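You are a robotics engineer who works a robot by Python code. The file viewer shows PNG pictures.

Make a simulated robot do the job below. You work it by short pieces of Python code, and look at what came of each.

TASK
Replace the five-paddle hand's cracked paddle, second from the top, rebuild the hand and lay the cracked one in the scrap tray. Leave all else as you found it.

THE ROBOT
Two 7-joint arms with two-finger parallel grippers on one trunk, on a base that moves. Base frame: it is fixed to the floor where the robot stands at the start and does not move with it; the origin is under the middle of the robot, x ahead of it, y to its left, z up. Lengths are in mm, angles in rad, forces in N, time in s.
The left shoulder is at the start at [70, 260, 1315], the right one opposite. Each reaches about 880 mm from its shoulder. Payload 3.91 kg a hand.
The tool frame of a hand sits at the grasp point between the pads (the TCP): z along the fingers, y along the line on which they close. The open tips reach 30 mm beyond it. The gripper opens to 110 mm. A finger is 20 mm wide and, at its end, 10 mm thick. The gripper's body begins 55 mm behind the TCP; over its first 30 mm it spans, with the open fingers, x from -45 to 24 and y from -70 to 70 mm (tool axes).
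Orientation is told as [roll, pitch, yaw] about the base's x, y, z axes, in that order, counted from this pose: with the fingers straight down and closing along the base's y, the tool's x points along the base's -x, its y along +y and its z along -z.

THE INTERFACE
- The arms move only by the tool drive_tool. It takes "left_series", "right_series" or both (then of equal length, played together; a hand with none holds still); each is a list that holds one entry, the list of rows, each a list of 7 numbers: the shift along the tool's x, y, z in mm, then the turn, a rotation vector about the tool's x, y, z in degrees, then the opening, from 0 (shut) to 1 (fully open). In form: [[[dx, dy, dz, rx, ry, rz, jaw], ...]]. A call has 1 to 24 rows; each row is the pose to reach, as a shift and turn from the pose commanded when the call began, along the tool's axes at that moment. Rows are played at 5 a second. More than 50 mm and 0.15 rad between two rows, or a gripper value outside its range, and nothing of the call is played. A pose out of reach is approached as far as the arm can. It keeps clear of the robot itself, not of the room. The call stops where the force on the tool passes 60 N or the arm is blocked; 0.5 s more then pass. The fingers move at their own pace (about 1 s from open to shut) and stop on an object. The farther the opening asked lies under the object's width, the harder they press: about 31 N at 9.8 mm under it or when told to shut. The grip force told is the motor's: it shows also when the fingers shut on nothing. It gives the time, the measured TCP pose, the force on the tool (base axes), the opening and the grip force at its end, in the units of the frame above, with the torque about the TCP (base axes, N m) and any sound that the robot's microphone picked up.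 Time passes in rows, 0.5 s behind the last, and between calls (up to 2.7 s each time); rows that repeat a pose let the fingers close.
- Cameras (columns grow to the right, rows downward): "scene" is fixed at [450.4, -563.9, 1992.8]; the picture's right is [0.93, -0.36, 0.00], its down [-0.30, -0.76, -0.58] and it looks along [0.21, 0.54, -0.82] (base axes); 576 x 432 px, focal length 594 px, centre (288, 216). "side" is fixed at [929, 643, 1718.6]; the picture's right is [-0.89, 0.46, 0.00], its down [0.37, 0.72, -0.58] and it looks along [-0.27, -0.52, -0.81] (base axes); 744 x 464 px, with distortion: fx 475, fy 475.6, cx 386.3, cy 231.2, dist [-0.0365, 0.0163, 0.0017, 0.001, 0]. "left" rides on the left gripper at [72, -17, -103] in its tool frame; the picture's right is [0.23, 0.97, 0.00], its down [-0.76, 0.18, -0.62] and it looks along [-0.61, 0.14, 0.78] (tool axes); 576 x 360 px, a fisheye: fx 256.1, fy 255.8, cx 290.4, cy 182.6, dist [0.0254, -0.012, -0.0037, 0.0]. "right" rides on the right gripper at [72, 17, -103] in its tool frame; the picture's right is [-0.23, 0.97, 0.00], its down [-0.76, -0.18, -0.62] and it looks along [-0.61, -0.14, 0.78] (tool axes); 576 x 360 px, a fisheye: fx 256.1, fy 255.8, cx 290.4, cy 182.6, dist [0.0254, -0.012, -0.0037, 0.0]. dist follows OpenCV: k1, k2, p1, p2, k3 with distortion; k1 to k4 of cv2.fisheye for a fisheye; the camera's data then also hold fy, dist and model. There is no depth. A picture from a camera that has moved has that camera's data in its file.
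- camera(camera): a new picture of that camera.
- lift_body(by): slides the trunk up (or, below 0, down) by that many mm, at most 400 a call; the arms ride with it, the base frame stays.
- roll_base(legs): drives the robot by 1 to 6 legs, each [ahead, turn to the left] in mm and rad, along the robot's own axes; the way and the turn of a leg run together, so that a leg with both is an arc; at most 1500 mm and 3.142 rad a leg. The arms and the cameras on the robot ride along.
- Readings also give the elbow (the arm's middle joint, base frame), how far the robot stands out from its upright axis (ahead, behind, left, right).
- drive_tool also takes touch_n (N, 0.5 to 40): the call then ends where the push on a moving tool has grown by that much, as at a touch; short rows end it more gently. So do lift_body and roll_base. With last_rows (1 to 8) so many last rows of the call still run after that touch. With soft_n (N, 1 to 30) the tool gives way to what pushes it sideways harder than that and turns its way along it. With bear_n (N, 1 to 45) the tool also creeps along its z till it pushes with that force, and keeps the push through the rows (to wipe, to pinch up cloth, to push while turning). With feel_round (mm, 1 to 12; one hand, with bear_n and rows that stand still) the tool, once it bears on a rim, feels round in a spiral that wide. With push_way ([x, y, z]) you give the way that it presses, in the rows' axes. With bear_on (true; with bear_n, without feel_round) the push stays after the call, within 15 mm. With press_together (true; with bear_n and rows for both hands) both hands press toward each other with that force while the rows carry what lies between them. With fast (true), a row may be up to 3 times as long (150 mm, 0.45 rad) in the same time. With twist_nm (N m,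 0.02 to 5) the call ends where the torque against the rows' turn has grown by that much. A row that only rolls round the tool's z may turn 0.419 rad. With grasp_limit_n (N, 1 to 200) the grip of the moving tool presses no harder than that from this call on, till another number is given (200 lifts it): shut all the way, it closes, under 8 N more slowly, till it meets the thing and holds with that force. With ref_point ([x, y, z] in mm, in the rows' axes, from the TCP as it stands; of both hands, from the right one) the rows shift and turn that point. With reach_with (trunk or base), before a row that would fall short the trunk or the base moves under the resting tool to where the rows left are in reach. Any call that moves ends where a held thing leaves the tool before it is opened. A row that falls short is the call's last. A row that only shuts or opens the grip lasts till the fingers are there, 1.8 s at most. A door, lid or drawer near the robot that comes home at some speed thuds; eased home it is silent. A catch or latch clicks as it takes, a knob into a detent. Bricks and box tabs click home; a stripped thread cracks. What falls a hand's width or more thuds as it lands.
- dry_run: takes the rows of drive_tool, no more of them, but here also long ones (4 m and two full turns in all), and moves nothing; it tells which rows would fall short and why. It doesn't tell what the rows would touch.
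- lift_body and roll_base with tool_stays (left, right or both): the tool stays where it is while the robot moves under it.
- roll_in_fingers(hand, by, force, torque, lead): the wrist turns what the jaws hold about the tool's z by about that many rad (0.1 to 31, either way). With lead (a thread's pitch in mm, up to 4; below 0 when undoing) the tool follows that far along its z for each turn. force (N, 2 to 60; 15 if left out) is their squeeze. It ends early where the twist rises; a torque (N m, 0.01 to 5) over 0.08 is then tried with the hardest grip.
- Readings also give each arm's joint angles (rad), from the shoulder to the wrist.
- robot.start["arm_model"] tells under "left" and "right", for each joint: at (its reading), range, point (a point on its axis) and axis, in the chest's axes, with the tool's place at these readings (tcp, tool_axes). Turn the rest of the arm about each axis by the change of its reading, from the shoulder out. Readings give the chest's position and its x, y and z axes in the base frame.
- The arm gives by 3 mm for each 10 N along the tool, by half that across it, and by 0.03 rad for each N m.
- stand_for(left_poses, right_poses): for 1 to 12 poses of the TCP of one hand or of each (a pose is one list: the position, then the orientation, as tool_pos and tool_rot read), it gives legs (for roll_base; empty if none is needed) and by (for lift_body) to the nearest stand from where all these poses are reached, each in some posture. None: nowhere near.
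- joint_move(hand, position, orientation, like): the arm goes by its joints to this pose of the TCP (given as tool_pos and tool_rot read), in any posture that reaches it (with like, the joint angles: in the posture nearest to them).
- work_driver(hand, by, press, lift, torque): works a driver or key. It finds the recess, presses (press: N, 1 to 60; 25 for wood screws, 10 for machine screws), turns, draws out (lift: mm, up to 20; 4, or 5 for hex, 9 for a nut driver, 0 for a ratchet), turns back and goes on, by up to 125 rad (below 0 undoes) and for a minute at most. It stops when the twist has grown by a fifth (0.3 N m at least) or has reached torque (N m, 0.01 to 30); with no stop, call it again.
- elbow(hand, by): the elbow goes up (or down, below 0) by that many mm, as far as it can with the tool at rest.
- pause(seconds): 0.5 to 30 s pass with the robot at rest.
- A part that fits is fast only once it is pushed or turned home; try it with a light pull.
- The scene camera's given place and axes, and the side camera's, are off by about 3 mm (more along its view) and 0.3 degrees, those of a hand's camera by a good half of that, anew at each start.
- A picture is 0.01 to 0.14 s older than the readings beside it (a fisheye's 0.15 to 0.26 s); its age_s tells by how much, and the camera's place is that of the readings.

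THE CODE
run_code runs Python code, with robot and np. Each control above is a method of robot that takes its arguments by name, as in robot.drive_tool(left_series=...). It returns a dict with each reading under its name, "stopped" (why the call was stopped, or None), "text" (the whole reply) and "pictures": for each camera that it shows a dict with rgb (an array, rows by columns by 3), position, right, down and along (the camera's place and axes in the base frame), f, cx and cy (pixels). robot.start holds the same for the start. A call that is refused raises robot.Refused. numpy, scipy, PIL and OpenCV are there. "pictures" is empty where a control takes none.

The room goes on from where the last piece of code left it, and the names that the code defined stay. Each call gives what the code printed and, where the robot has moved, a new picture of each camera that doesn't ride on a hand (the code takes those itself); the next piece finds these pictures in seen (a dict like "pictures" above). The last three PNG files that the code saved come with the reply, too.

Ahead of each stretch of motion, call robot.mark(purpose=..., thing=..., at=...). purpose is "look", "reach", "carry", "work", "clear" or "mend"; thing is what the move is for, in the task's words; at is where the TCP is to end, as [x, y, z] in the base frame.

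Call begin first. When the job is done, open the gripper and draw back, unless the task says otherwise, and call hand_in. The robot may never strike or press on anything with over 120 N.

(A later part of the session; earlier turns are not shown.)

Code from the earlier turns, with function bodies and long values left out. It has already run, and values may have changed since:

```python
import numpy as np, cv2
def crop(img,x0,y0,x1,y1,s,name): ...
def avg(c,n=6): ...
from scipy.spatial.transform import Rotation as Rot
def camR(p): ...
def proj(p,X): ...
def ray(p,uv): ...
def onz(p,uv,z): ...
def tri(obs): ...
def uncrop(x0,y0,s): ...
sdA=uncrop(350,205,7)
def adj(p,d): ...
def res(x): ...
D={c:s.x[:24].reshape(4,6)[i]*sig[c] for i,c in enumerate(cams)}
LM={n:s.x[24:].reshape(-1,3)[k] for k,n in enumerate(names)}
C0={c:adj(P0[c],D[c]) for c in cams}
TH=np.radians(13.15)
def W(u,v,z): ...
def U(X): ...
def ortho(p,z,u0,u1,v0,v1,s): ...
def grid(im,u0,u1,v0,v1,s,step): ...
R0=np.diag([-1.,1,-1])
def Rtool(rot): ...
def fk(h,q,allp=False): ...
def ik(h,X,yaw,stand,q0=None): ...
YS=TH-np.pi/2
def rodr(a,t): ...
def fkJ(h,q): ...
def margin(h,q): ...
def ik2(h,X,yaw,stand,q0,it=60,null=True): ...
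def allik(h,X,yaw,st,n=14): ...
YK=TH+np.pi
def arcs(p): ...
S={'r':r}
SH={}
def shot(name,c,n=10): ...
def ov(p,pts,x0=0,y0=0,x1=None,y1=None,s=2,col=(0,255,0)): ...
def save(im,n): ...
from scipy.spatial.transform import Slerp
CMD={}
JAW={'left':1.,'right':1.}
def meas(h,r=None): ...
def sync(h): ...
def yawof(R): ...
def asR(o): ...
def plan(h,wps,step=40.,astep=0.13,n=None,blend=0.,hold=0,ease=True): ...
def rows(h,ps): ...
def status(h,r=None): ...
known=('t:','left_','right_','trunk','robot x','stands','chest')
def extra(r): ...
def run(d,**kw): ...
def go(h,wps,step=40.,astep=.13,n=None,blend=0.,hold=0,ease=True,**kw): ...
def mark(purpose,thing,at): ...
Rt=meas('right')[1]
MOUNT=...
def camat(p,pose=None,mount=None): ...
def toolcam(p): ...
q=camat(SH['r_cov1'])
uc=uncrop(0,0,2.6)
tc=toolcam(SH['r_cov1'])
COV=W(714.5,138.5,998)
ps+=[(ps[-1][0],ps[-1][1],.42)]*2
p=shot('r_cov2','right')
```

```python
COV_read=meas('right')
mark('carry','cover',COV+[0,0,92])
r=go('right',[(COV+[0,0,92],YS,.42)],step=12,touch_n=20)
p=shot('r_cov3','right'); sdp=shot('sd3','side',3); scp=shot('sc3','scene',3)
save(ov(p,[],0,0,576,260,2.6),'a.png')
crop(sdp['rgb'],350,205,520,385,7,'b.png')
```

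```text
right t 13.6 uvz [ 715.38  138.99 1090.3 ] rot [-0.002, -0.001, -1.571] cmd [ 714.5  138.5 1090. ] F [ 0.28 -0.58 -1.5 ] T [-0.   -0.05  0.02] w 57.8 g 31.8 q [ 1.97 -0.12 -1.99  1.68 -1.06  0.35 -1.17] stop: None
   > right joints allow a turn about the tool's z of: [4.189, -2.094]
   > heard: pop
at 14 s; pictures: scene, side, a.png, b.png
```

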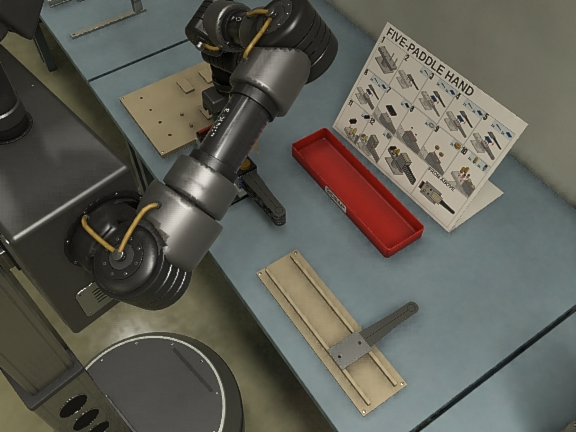

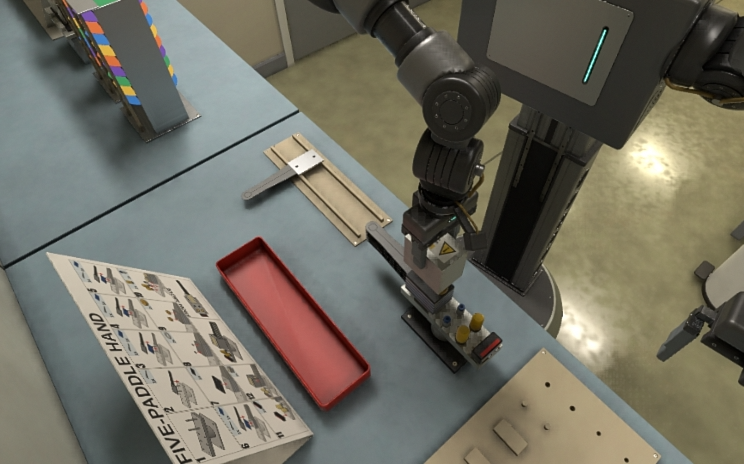

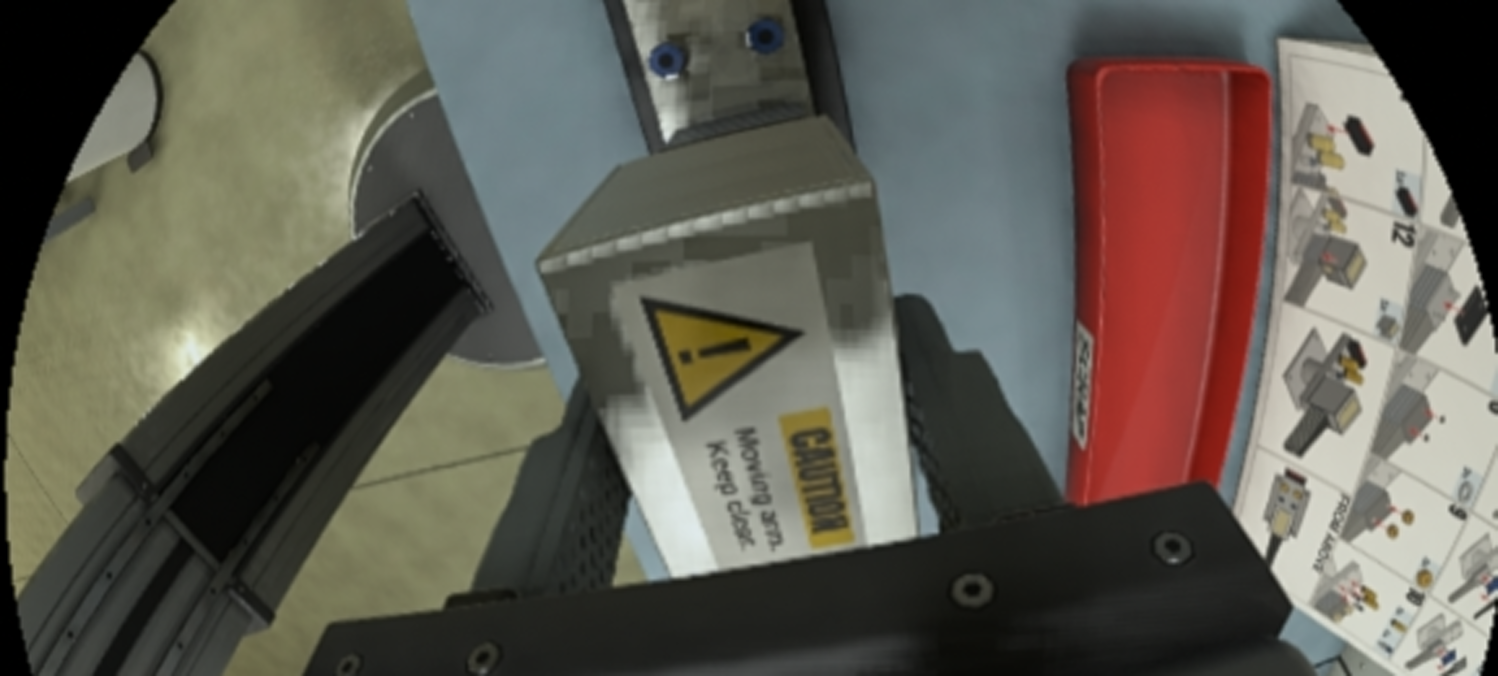

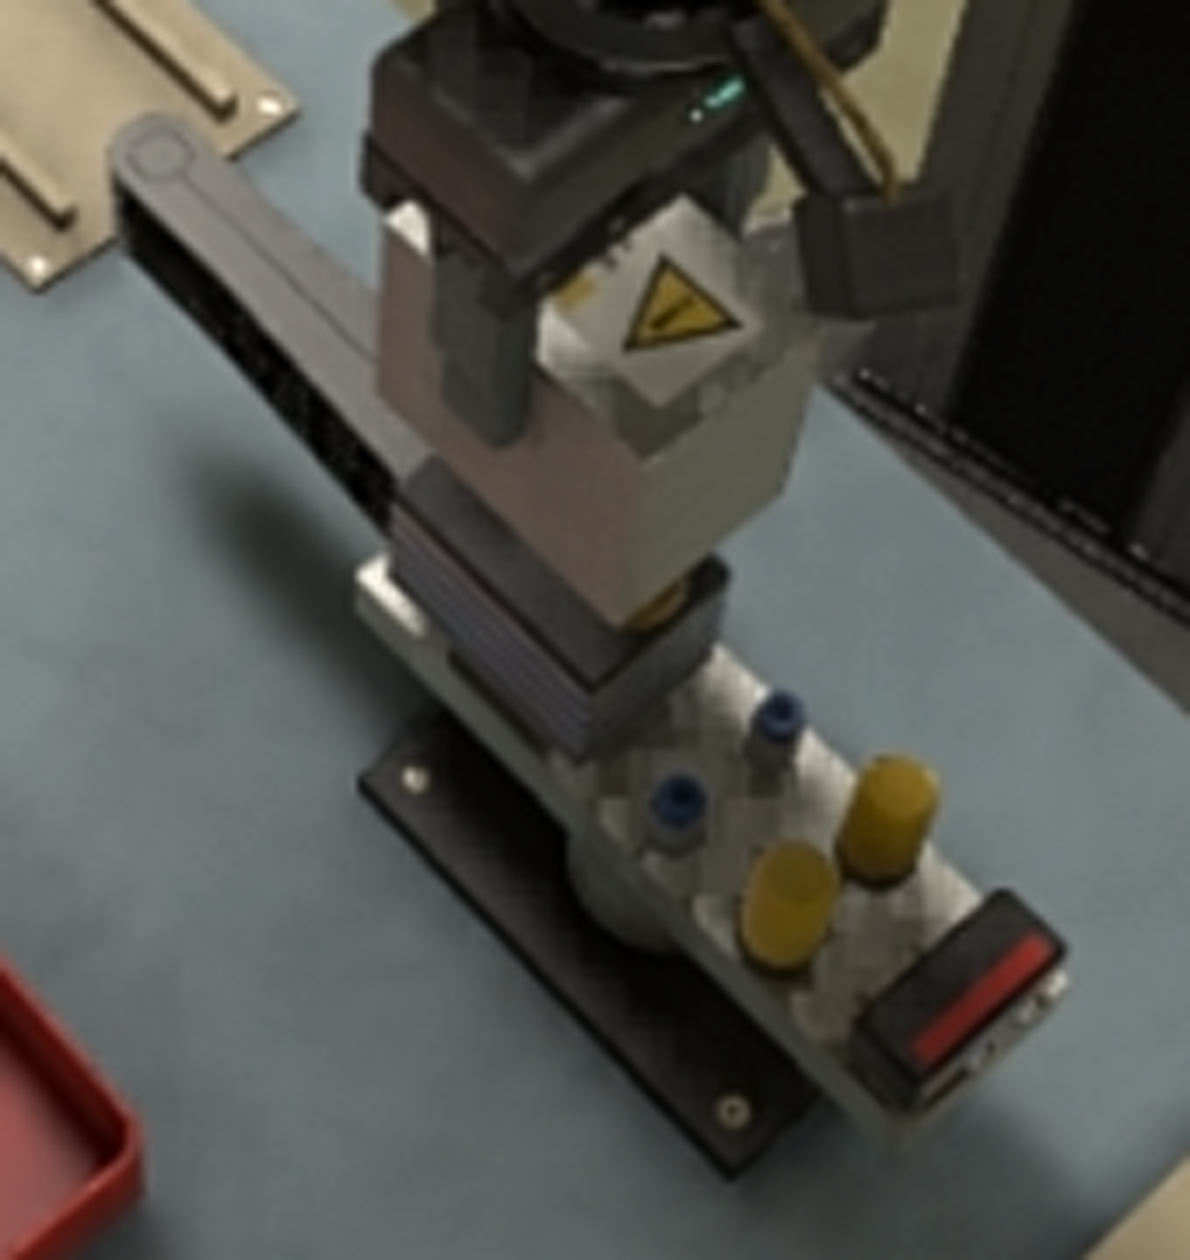

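```python
COVP=W(805,-95,928)
mark('carry','cover',COVP)
r=go('right',[(W(790,-50,1085),YS-1.2,.42),(W(805,-95,1010),YK,.42),(W(805,-95,950),YK,.42,30)],blend=1.5)
p=shot('r_cov4','right'); sdp=shot('sd4','side',3); scp=shot('sc4','scene',3)
crop(sdp['rgb'],350,205,520,385,7,'a.png')
crop(sdp['rgb'],200,120,370,280,7,'b.png')
crop(scp['rgb'],170,100,440,330,5,'c.png')
```

```text
right t 17.3 uvz [806.05 -94.87 948.8 ] rot [-0.003, -0.003, -3.138] cmd [805. -95. 950.] F [-0.58  0.14 -0.6 ] T [-0.02 -0.01  0.02] w 57.8 g 30.8 q [ 1.67  0.44 -2.13  1.74 -1.04  0.01 -0.13] stop: None
   > right joints allow a turn about the tool's z of: [3.142, -2.967]
at 17 s; pictures: scene, side, a.png, b.png, c.png
```

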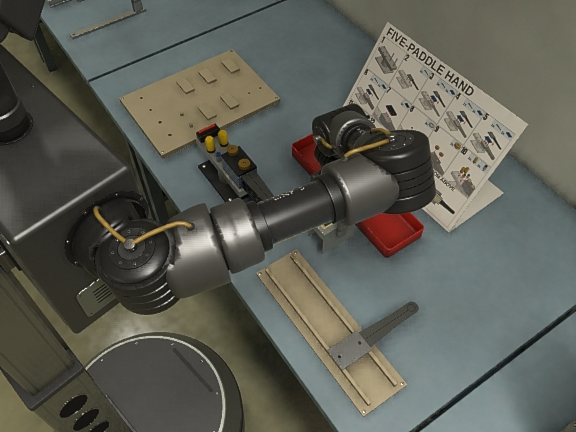

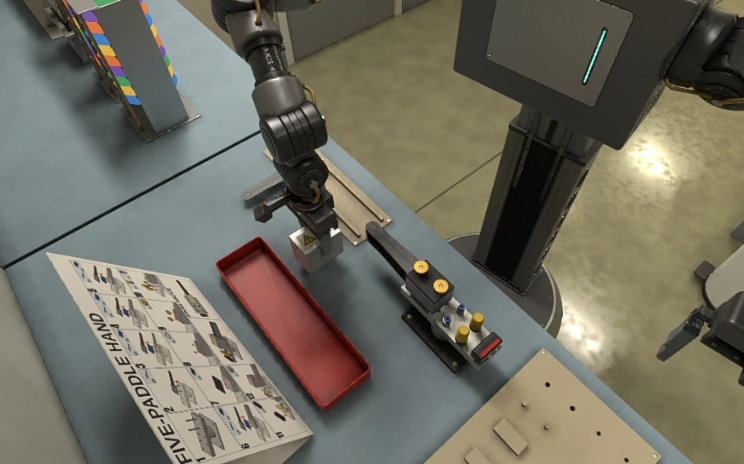

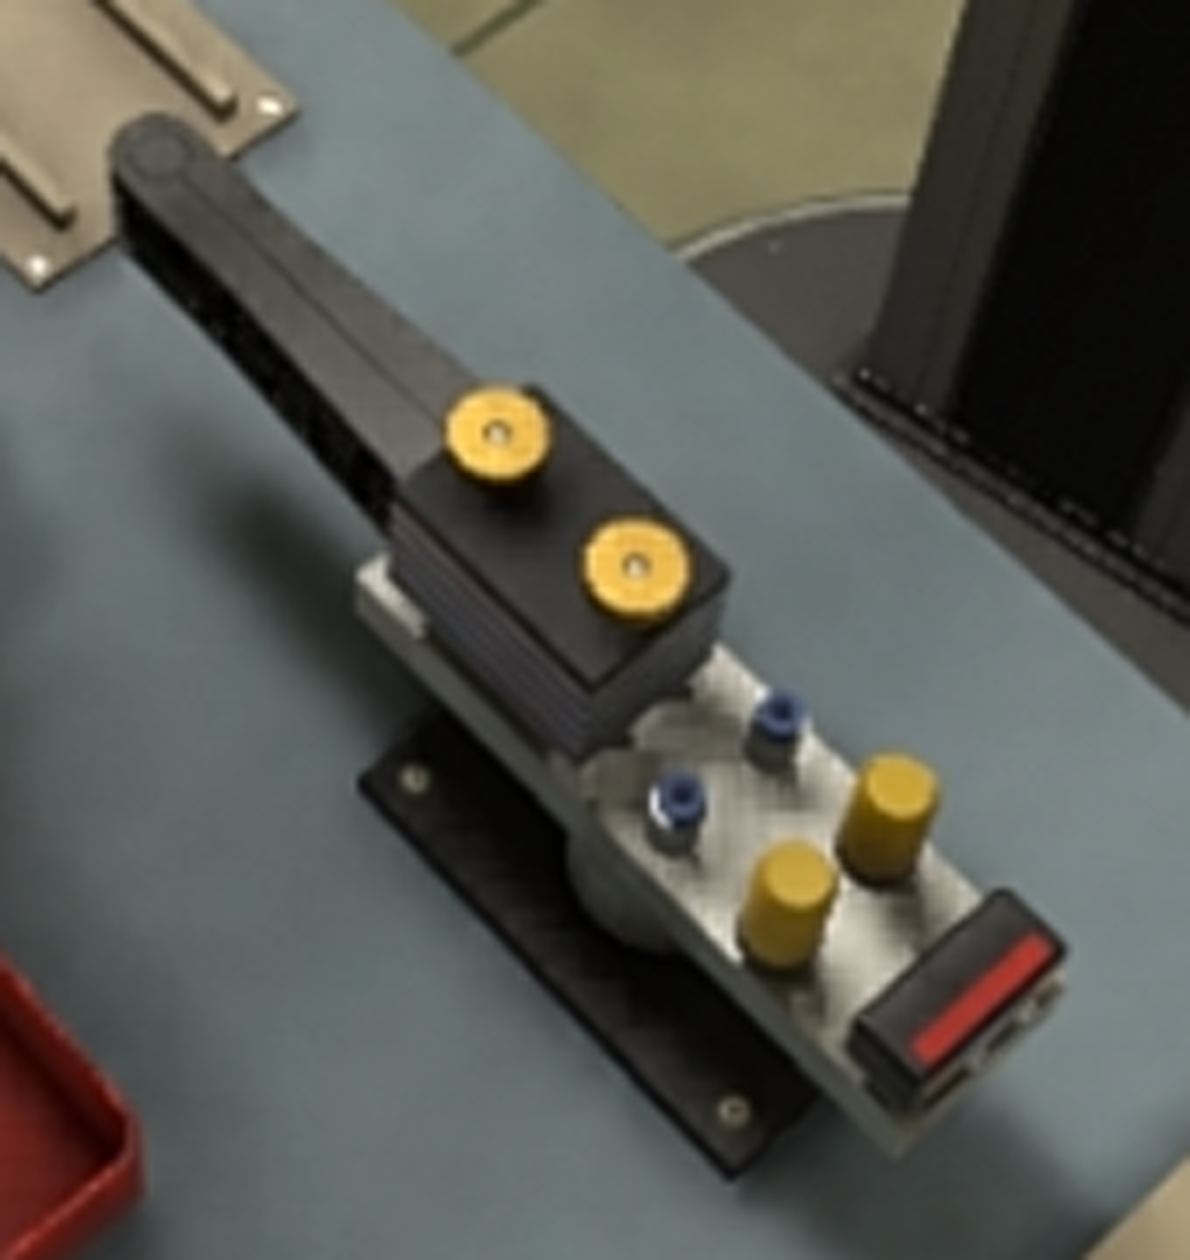

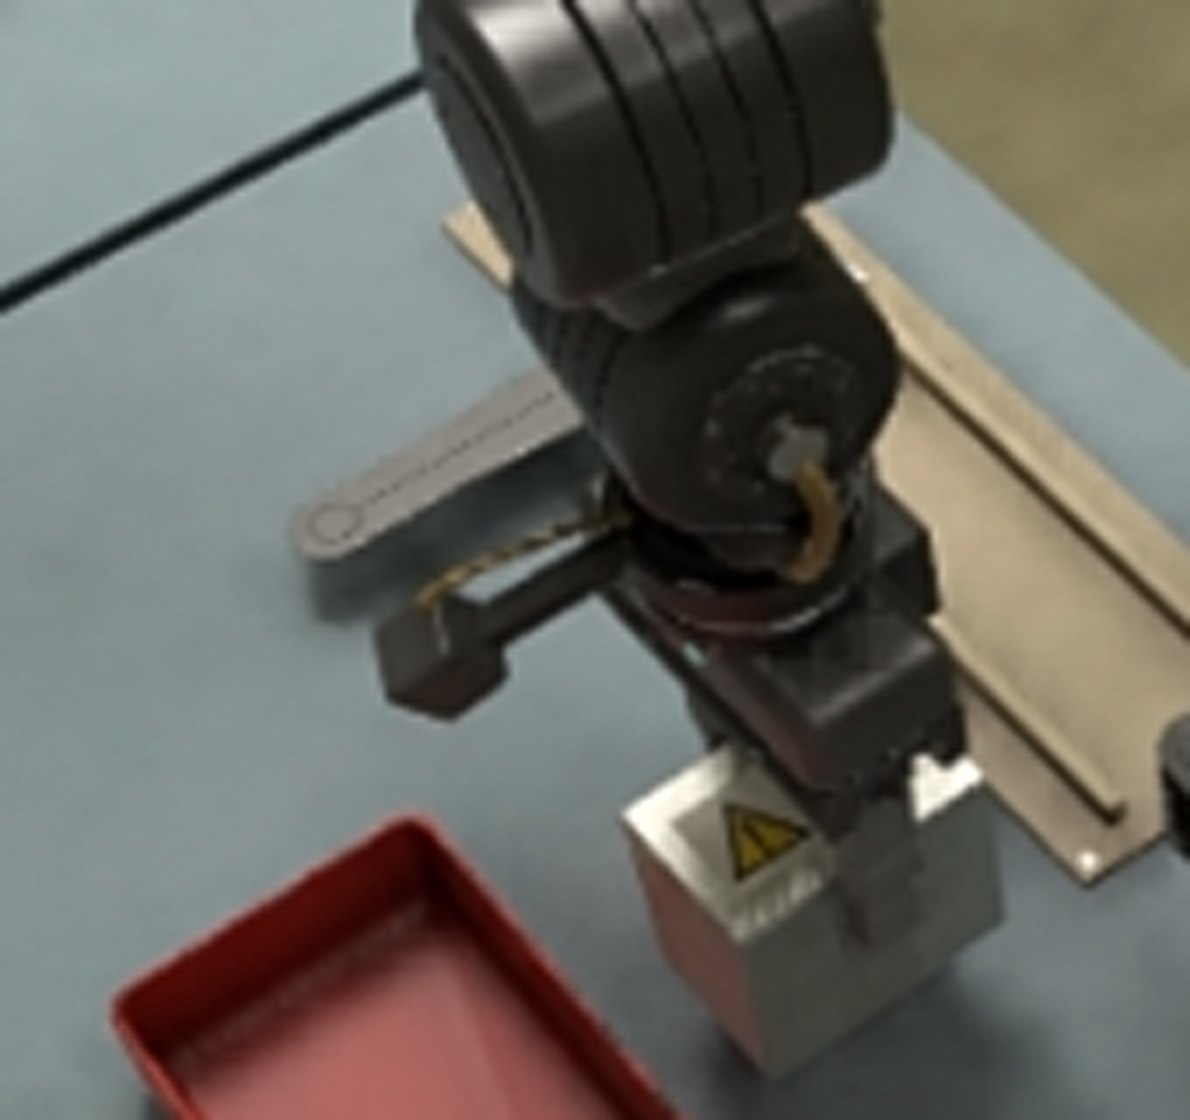

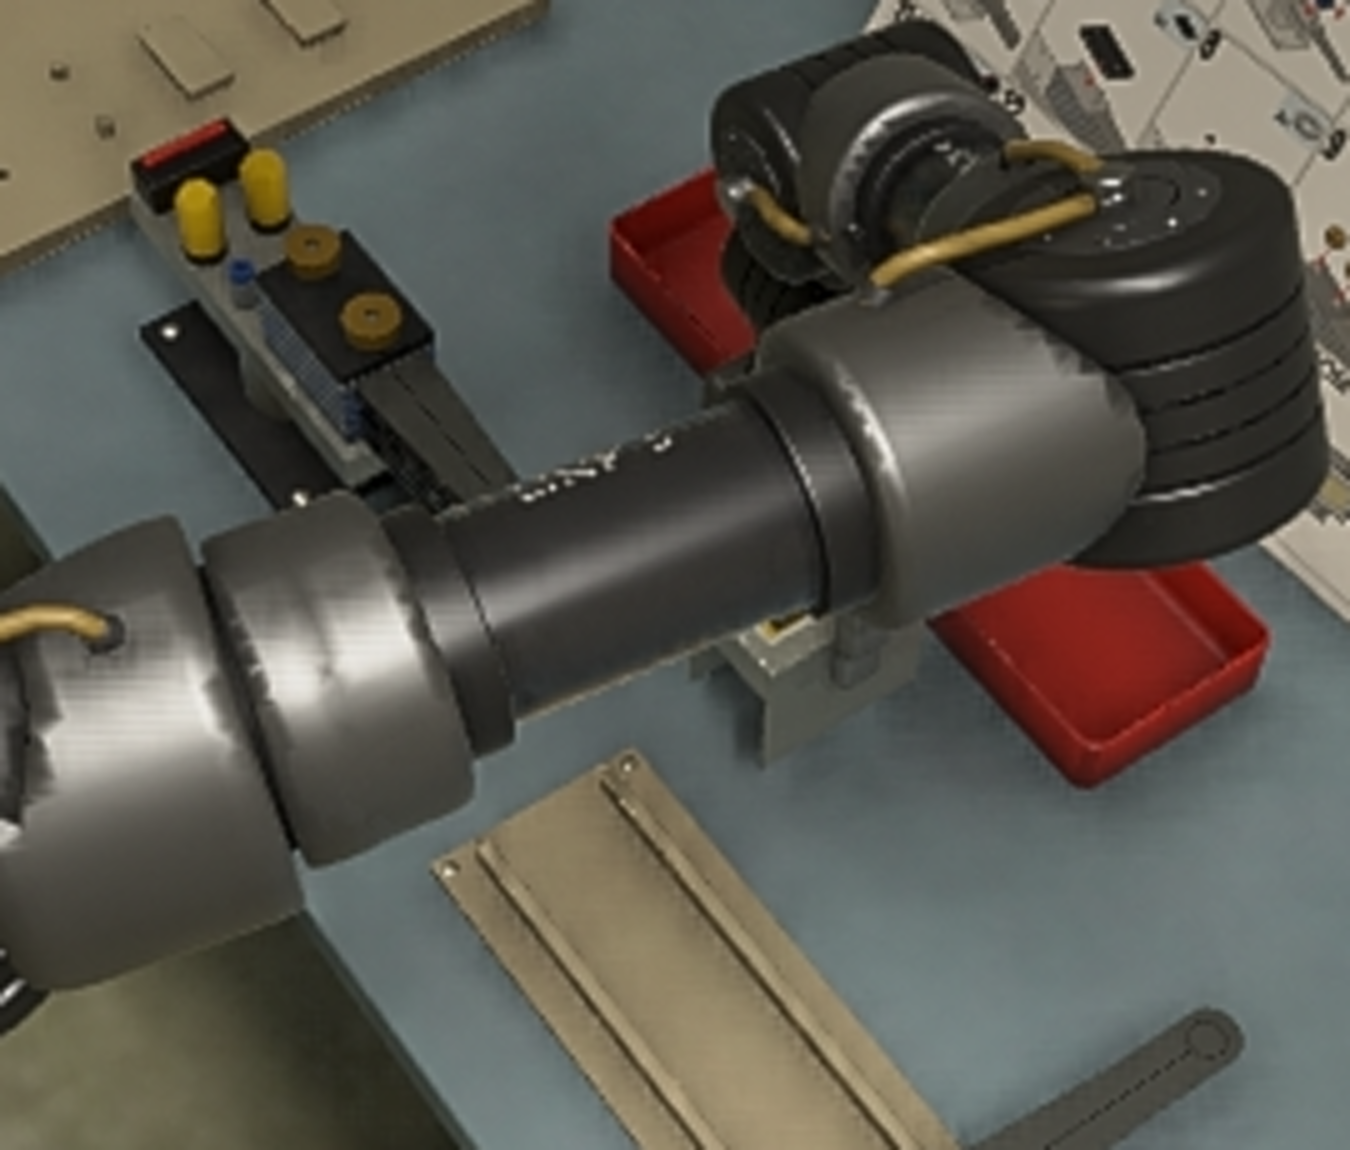

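```python
r=go('right',[(W(805,-95,920),YK,.42)],step=4,ease=False,touch_n=3)
print(r['text'])
```

```text
right t 19.4 uvz [806.25 -94.91 927.  ] rot [-0.003, -0.005, -3.138] cmd [805. -95. 920.] F [ 0.   0.  -1.2] T [0.01 0.03 0.01] w 57.8 g 30.8 q [ 1.62  0.43 -2.14  1.7  -1.02 -0.01 -0.15] stop: stopped in row 8 (right hand): the force on the tool changed by as much as was asked; the commanded pose now lies on the row's line, as far along as the tool got
   > right joints allow a turn about the tool's z of: [3.316, -2.967]
   > stopped in row 8 (right hand): the force on the tool changed by as much as was asked; the commanded pose now lies on the row's line, as far along as the tool got
t: 19.4
left_tool_pos: [528.0, 662.8, 1218.7]
left_tool_rot: [-0.001, 0.003, 0.4]
left_wrist_force: [-0.1, 0.2, -0.5]
left_ft_torque: [0.0, 0.02, -0.03]
left_grip_width: 109.7
left_grasp_force: 0.0
left_joint angles: [-0.541, 2.438, 0.438, 1.878, -1.045, 0.586, 2.47]
left_elbow: [286.4, 642.8, 1553.5]
right_tool_pos: [806.7, 91.0, 927.0]
right_tool_rot: [-0.003, -0.005, -2.908]
right_wrist_force: [0.0, 0.0, -1.2]
right_ft_torque: [0.0, 0.03, 0.01]
right_grip_width: 57.8
right_grasp_force: 30.8
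right_joint angles: [1.625, 0.429, -2.14, 1.7, -1.021, -0.014, -0.155]
right_elbow: [796.9, -106.0, 1315.8]
right joints allow a turn about the tool's z of: [3.316, -2.967]
trunk travel left (down, up): [-824.0, 116.0]
robot x, y, heading: [248.5, 89.4, 0.396]
stands out: [611.0, 284.0, 578.0, 473.0]
chest position: [252.0, 90.0, 1313.5]
chest axes: [[0.9219, 0.3874, -0.0006], [-0.3874, 0.9219, 0.0], [0.0006, 0.0002, 1.0]]
stopped in row 8 (right hand): the force on the tool changed by as much as was asked; the commanded pose now lies on the row's line, as far along as the tool got
at 19 s; pictures: scene, side
```

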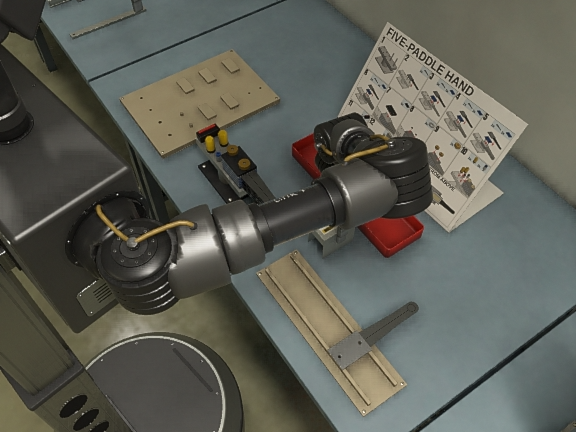

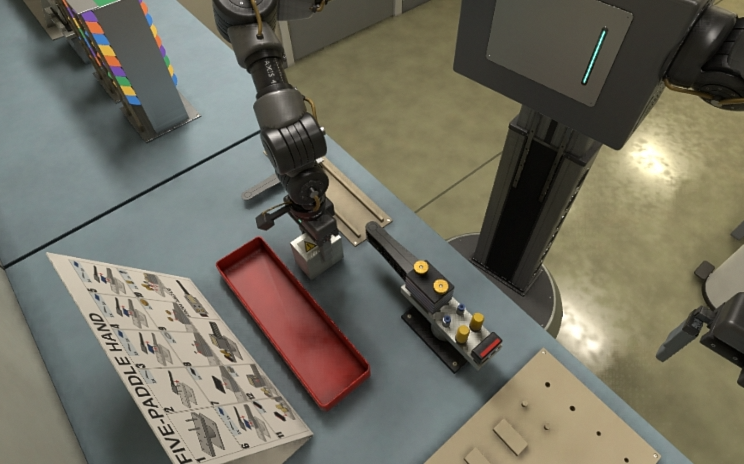

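```python
CMD['right']=(W(805,-95,927.5),CMD['right'][1]); COVP=CMD['right'][0].copy(); COVP_read=meas('right')
p=shot('r_cov5','right')
mark('clear','cover',W(805,-95,1020))
ps=[(COVP,asR(YK),.66)]+plan('right',[(W(805,-95,1020),YK,.66)],step=30)
ps=[(a,b,.66) for a,b,c in ps]
r=run({'right':ps})
p=shot('r_cov6','right'); sdp=shot('sd5','side',3); scp=shot('sc5','scene',3)
save(ov(p,[],0,0,576,260,2.6),'a.png')
sc2=uncrop(170,100,5)
for nm,a,b in [('nutF',(497,433),(371,314)),('nutB',(637,566),(312,244)),('cl_bf',(592,685),(345,230)),('cl_bn',(730,572),(256,276)),('cl_fn',(533,383),(341,377)),('cl_ff',(405,485),(434,331))]:
    X,e=tri([(C0['side'],sdA(*a)),(C0['scene'],sc2(*b))]); print(nm,U(X),e); LM[nm]=X
```

```text
right t 21.3 uvz [ 806.78  -96.16 1020.  ] rot [-0.003, -0.002, -3.14] cmd [ 805.  -95. 1020.] F [0.23 0.56 0.7 ] T [ 0.03 -0.02 -0.03] w 72.4 g 0.1 q [ 1.8   0.48 -2.06  1.82 -1.15  0.1  -0.09] stop: None
   > right joints allow a turn about the tool's z of: [3.142, -2.967]
nutF [714.4  113.79 985.78] [array([ 0.22, -0.03]), array([0.17, 0.02])]
nutB [714.26 164.57 985.49] [array([ 0.05, -0.01]), array([0.04, 0.01])]
cl_bf [738.32 176.22 969.08] [array([ 0.37, -0.05]), array([0.28, 0.04])]
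cl_bn [689.76 175.66 968.99] [array([ 0.11, -0.02]), array([0.09, 0.01])]
cl_fn [689.92 102.15 970.37] [array([ 0.02, -0.  ]), array([0.02, 0.  ])]
cl_ff [737.46 102.43 969.98] [array([-0.76,  0.09]), array([-0.61, -0.05])]
at 21 s; pictures: scene, side, a.png
```

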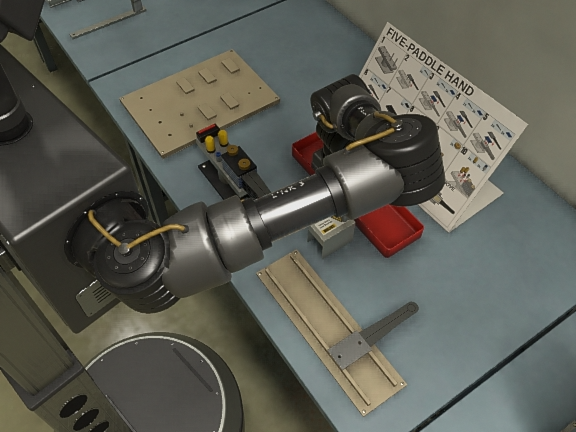

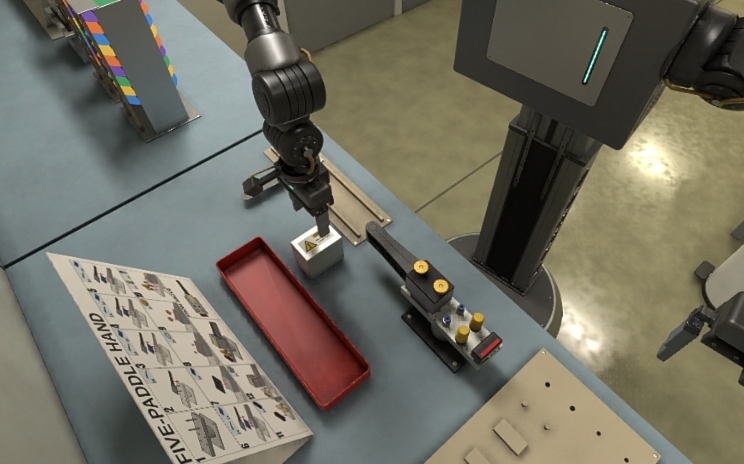

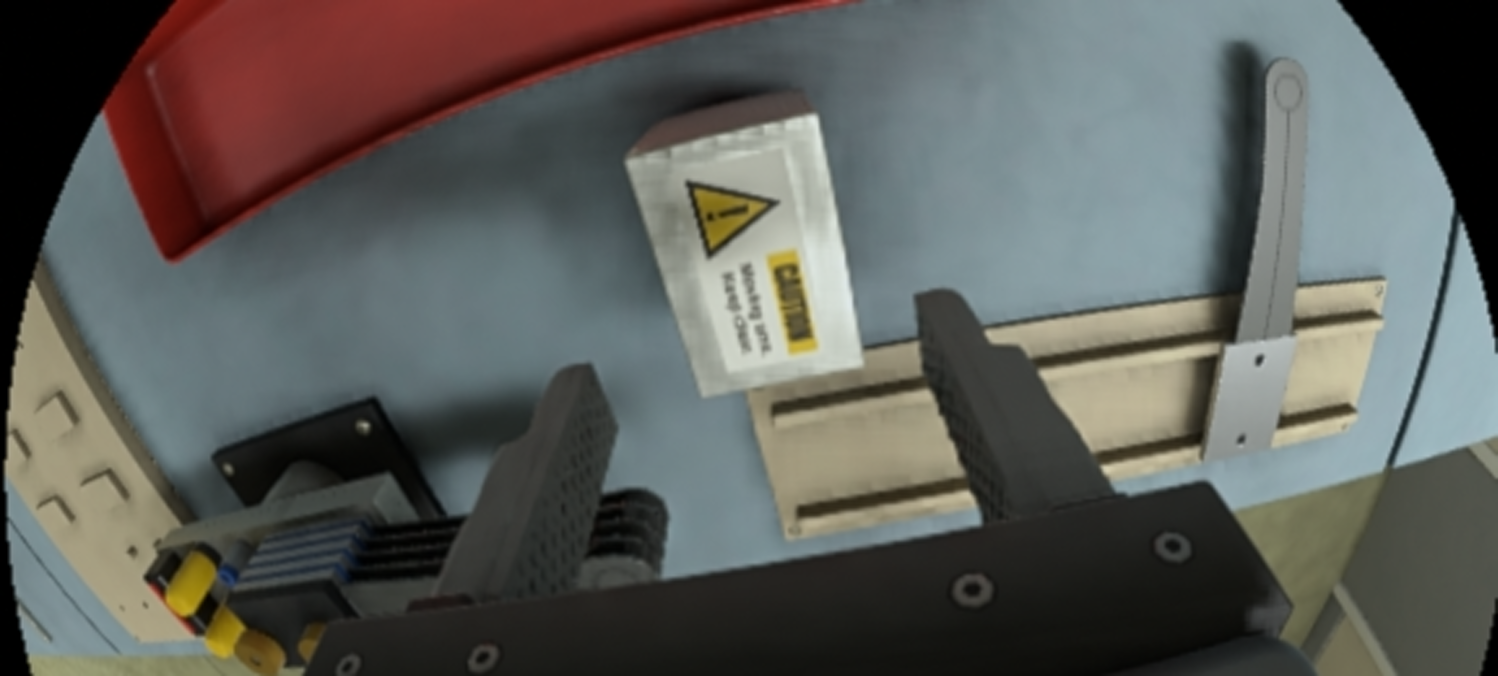

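```python
st=(250.,90.,0.397,1314.)
tgt=W(714.3,185,1110)
q,e,el=ik2('left',tgt,YS,st,[1.7,.3,-2.05,1.8,-1.05,0,1]); print(q,e)
mark('reach','rear thumb nut',tgt)
r=robot.joint_move(hand='left',position=[float(x) for x in tgt],orientation=[0,0,float(YS)],like=[float(x) for x in q]); S['r']=r
CMD['left']=(tgt,asR(YS)); status('left'); status('right'); extra(r)
p=shot('l_n0','left')
save(ov(camat(p),[LM[n] for n in LM if not n.startswith(('cov','tri'))],0,0,576,260,2.6),'a.png')
```

```text
[ 2.06  0.14 -2.07  1.91 -1.02  0.32  1.57] 2.8457214390443806e-13
left t 26.9 uvz [ 713.22  184.68 1109.  ] rot [0.002, 0.0, -1.566] cmd [ 714.3  185.  1110. ] F [-0.21 -0.46 -0.5 ] T [ 0.03 -0.02 -0.03] w 109.7 g 0.0 q [ 2.03  0.16 -2.01  1.92 -1.08  0.3   1.56] stop: None
right t 26.9 uvz [ 807.17  -96.26 1020.  ] rot [-0.003, -0.002, -3.138] cmd [ 805.  -95. 1020.] F [0.65 0.57 0.5 ] T [ 0.05 -0.01  0.03] w 72.4 g 0.0 q [ 1.81  0.47 -2.08  1.82 -1.13  0.11 -0.09] stop: None
at 27 s; pictures: scene, side, a.png
```

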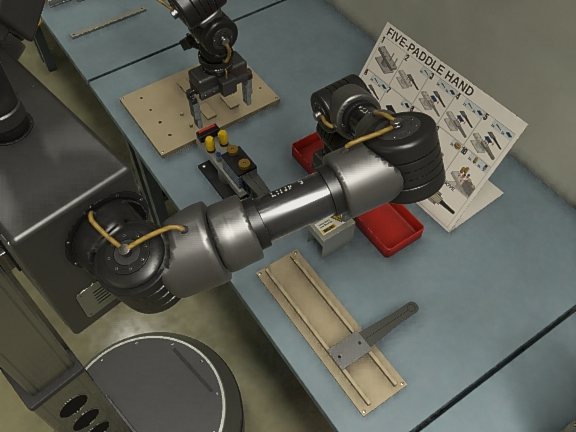

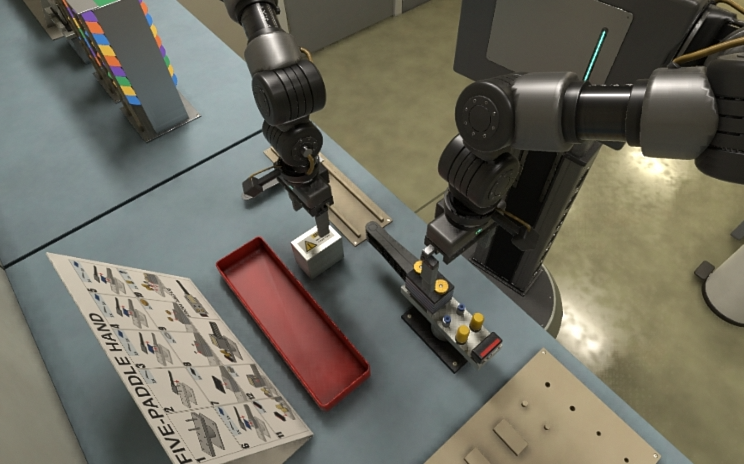

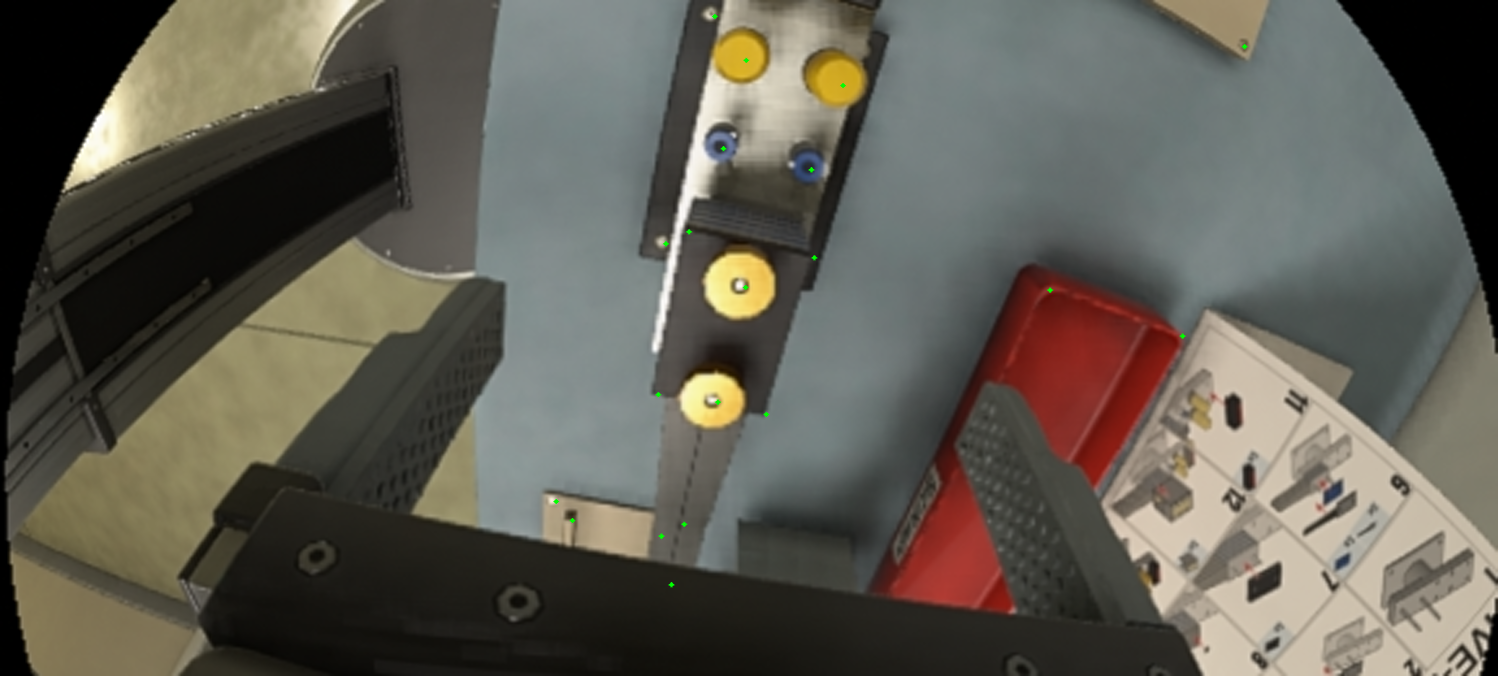

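```python
mark('reach','rear thumb nut',W(714,164.6,1008))
r=go('left',[(W(714,164.6,1028),YS,.40)],step=22)
p=shot('l_n1','left',16); pr=shot('r_n1','right',16)
save(ov(camat(p),[LM[n] for n in LM if not n.startswith(('cov','tri'))],150,0,430,220,5),'a.png')
crop(pr['rgb'],40,160,200,280,9,'b.png')
```

```text
left t 28.4 uvz [ 711.4   162.41 1027.6 ] rot [-0.003, 0.002, -1.572] cmd [ 714.   164.6 1028. ] F [0.36 0.22 0.4 ] T [-0.02  0.01 -0.01] w 43.7 g 0.1 q [ 1.86  0.07 -2.08  1.85 -1.03  0.15  1.57] stop: None
   > left joints allow a turn about the tool's z of: [4.712, -1.396]
at 28 s; pictures: scene, side, a.png, b.png
```

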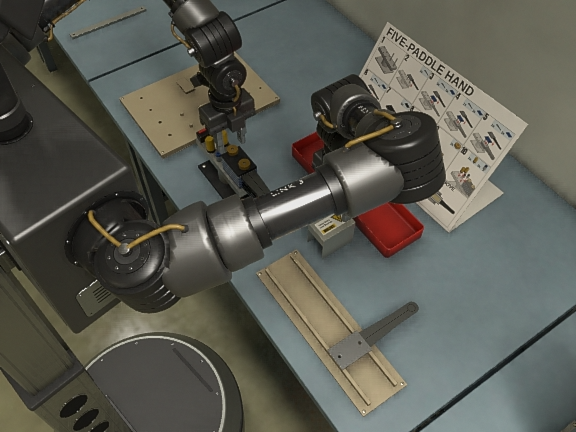

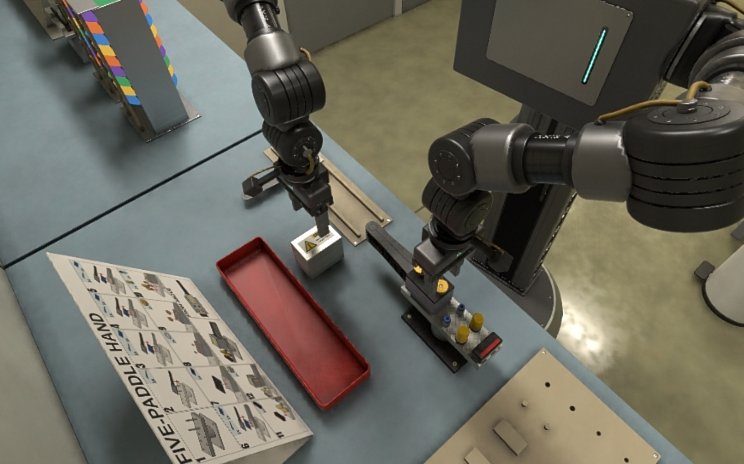

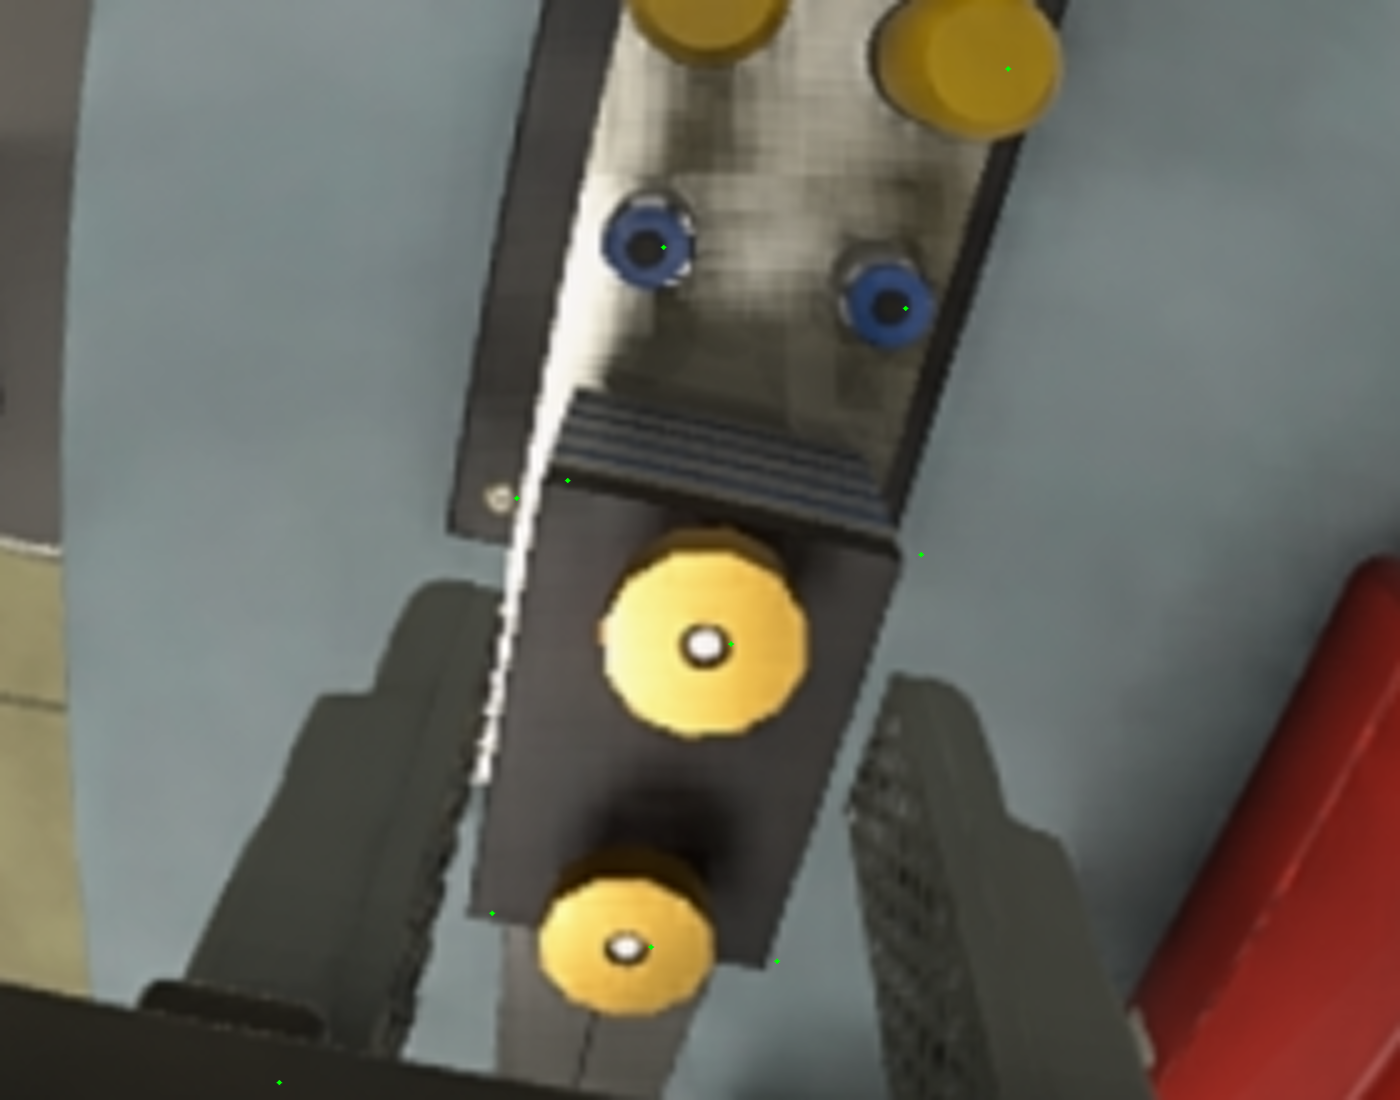

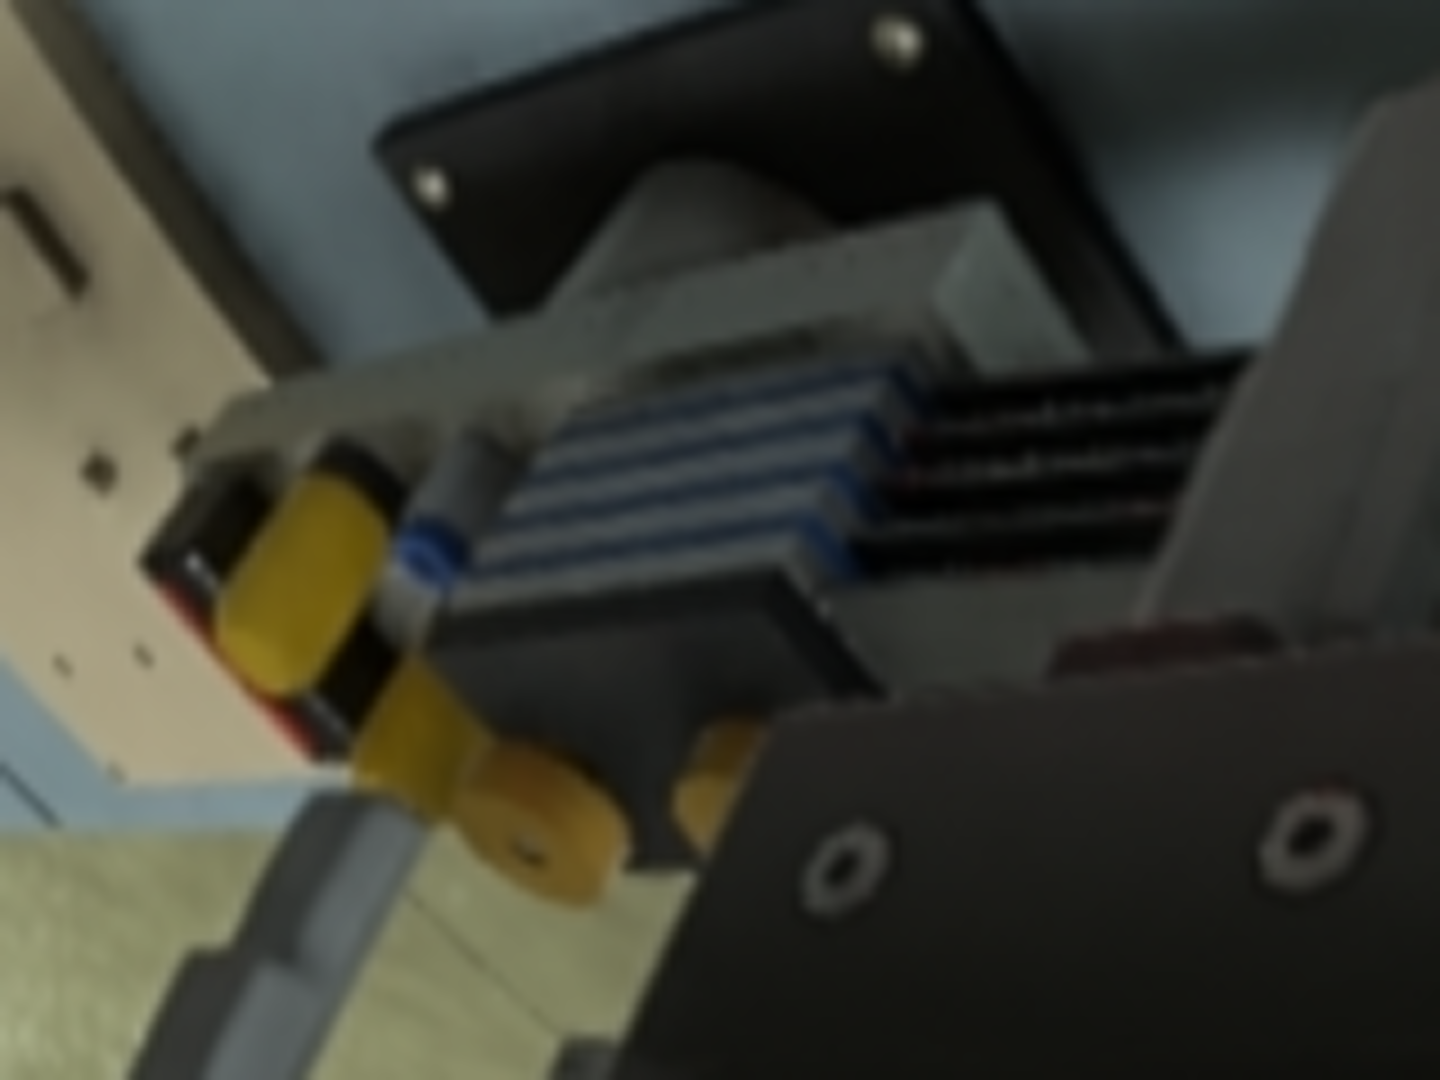

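```python
p=SH['l_n1']; uc=uncrop(150,0,5); tc=toolcam(p)
for uv in [(505,590),(890,672),(845,812)]: print(onz(tc,uc(*uv),30))
print('nuts in tool',[onz(tc,uc(*uv),42) for uv in [(705,644),(625,947)]])
for nm in ['l_n0','l_n1']:
    pp=SH[nm]; T,Rt=meas('left',pp['read']); print(nm,Rt.T@(pp['position']-T),U(pp['position']-Rt@MOUNT['left'][0]))
def gam(im,g=0.6): return (255*(im/255.)**g).astype(np.uint8)
im=gam(SH['l_n0']['rgb'])
crop(im,150,95,230,175,12,'a.png'); crop(im,350,130,430,210,12,'b.png')
crop(gam(p['rgb']),215,70,365,205,9,'c.png')
```

```text
[  9.04 -25.25  30.  ]
[ 8.67 20.48 30.  ]
[-11.74  20.98  30.  ]
nuts in tool [array([ 1.33, -0.16, 42.  ]), array([-49.88,  -0.51,  42.  ])]
l_n0 [  73.75  -15.37 -102.43] [ 714.45  186.44 1107.93]
l_n1 [  74.28  -16.84 -102.1 ] [ 711.17  164.7  1026.21]
at 28 s; pictures: a.png, b.png, c.png
```

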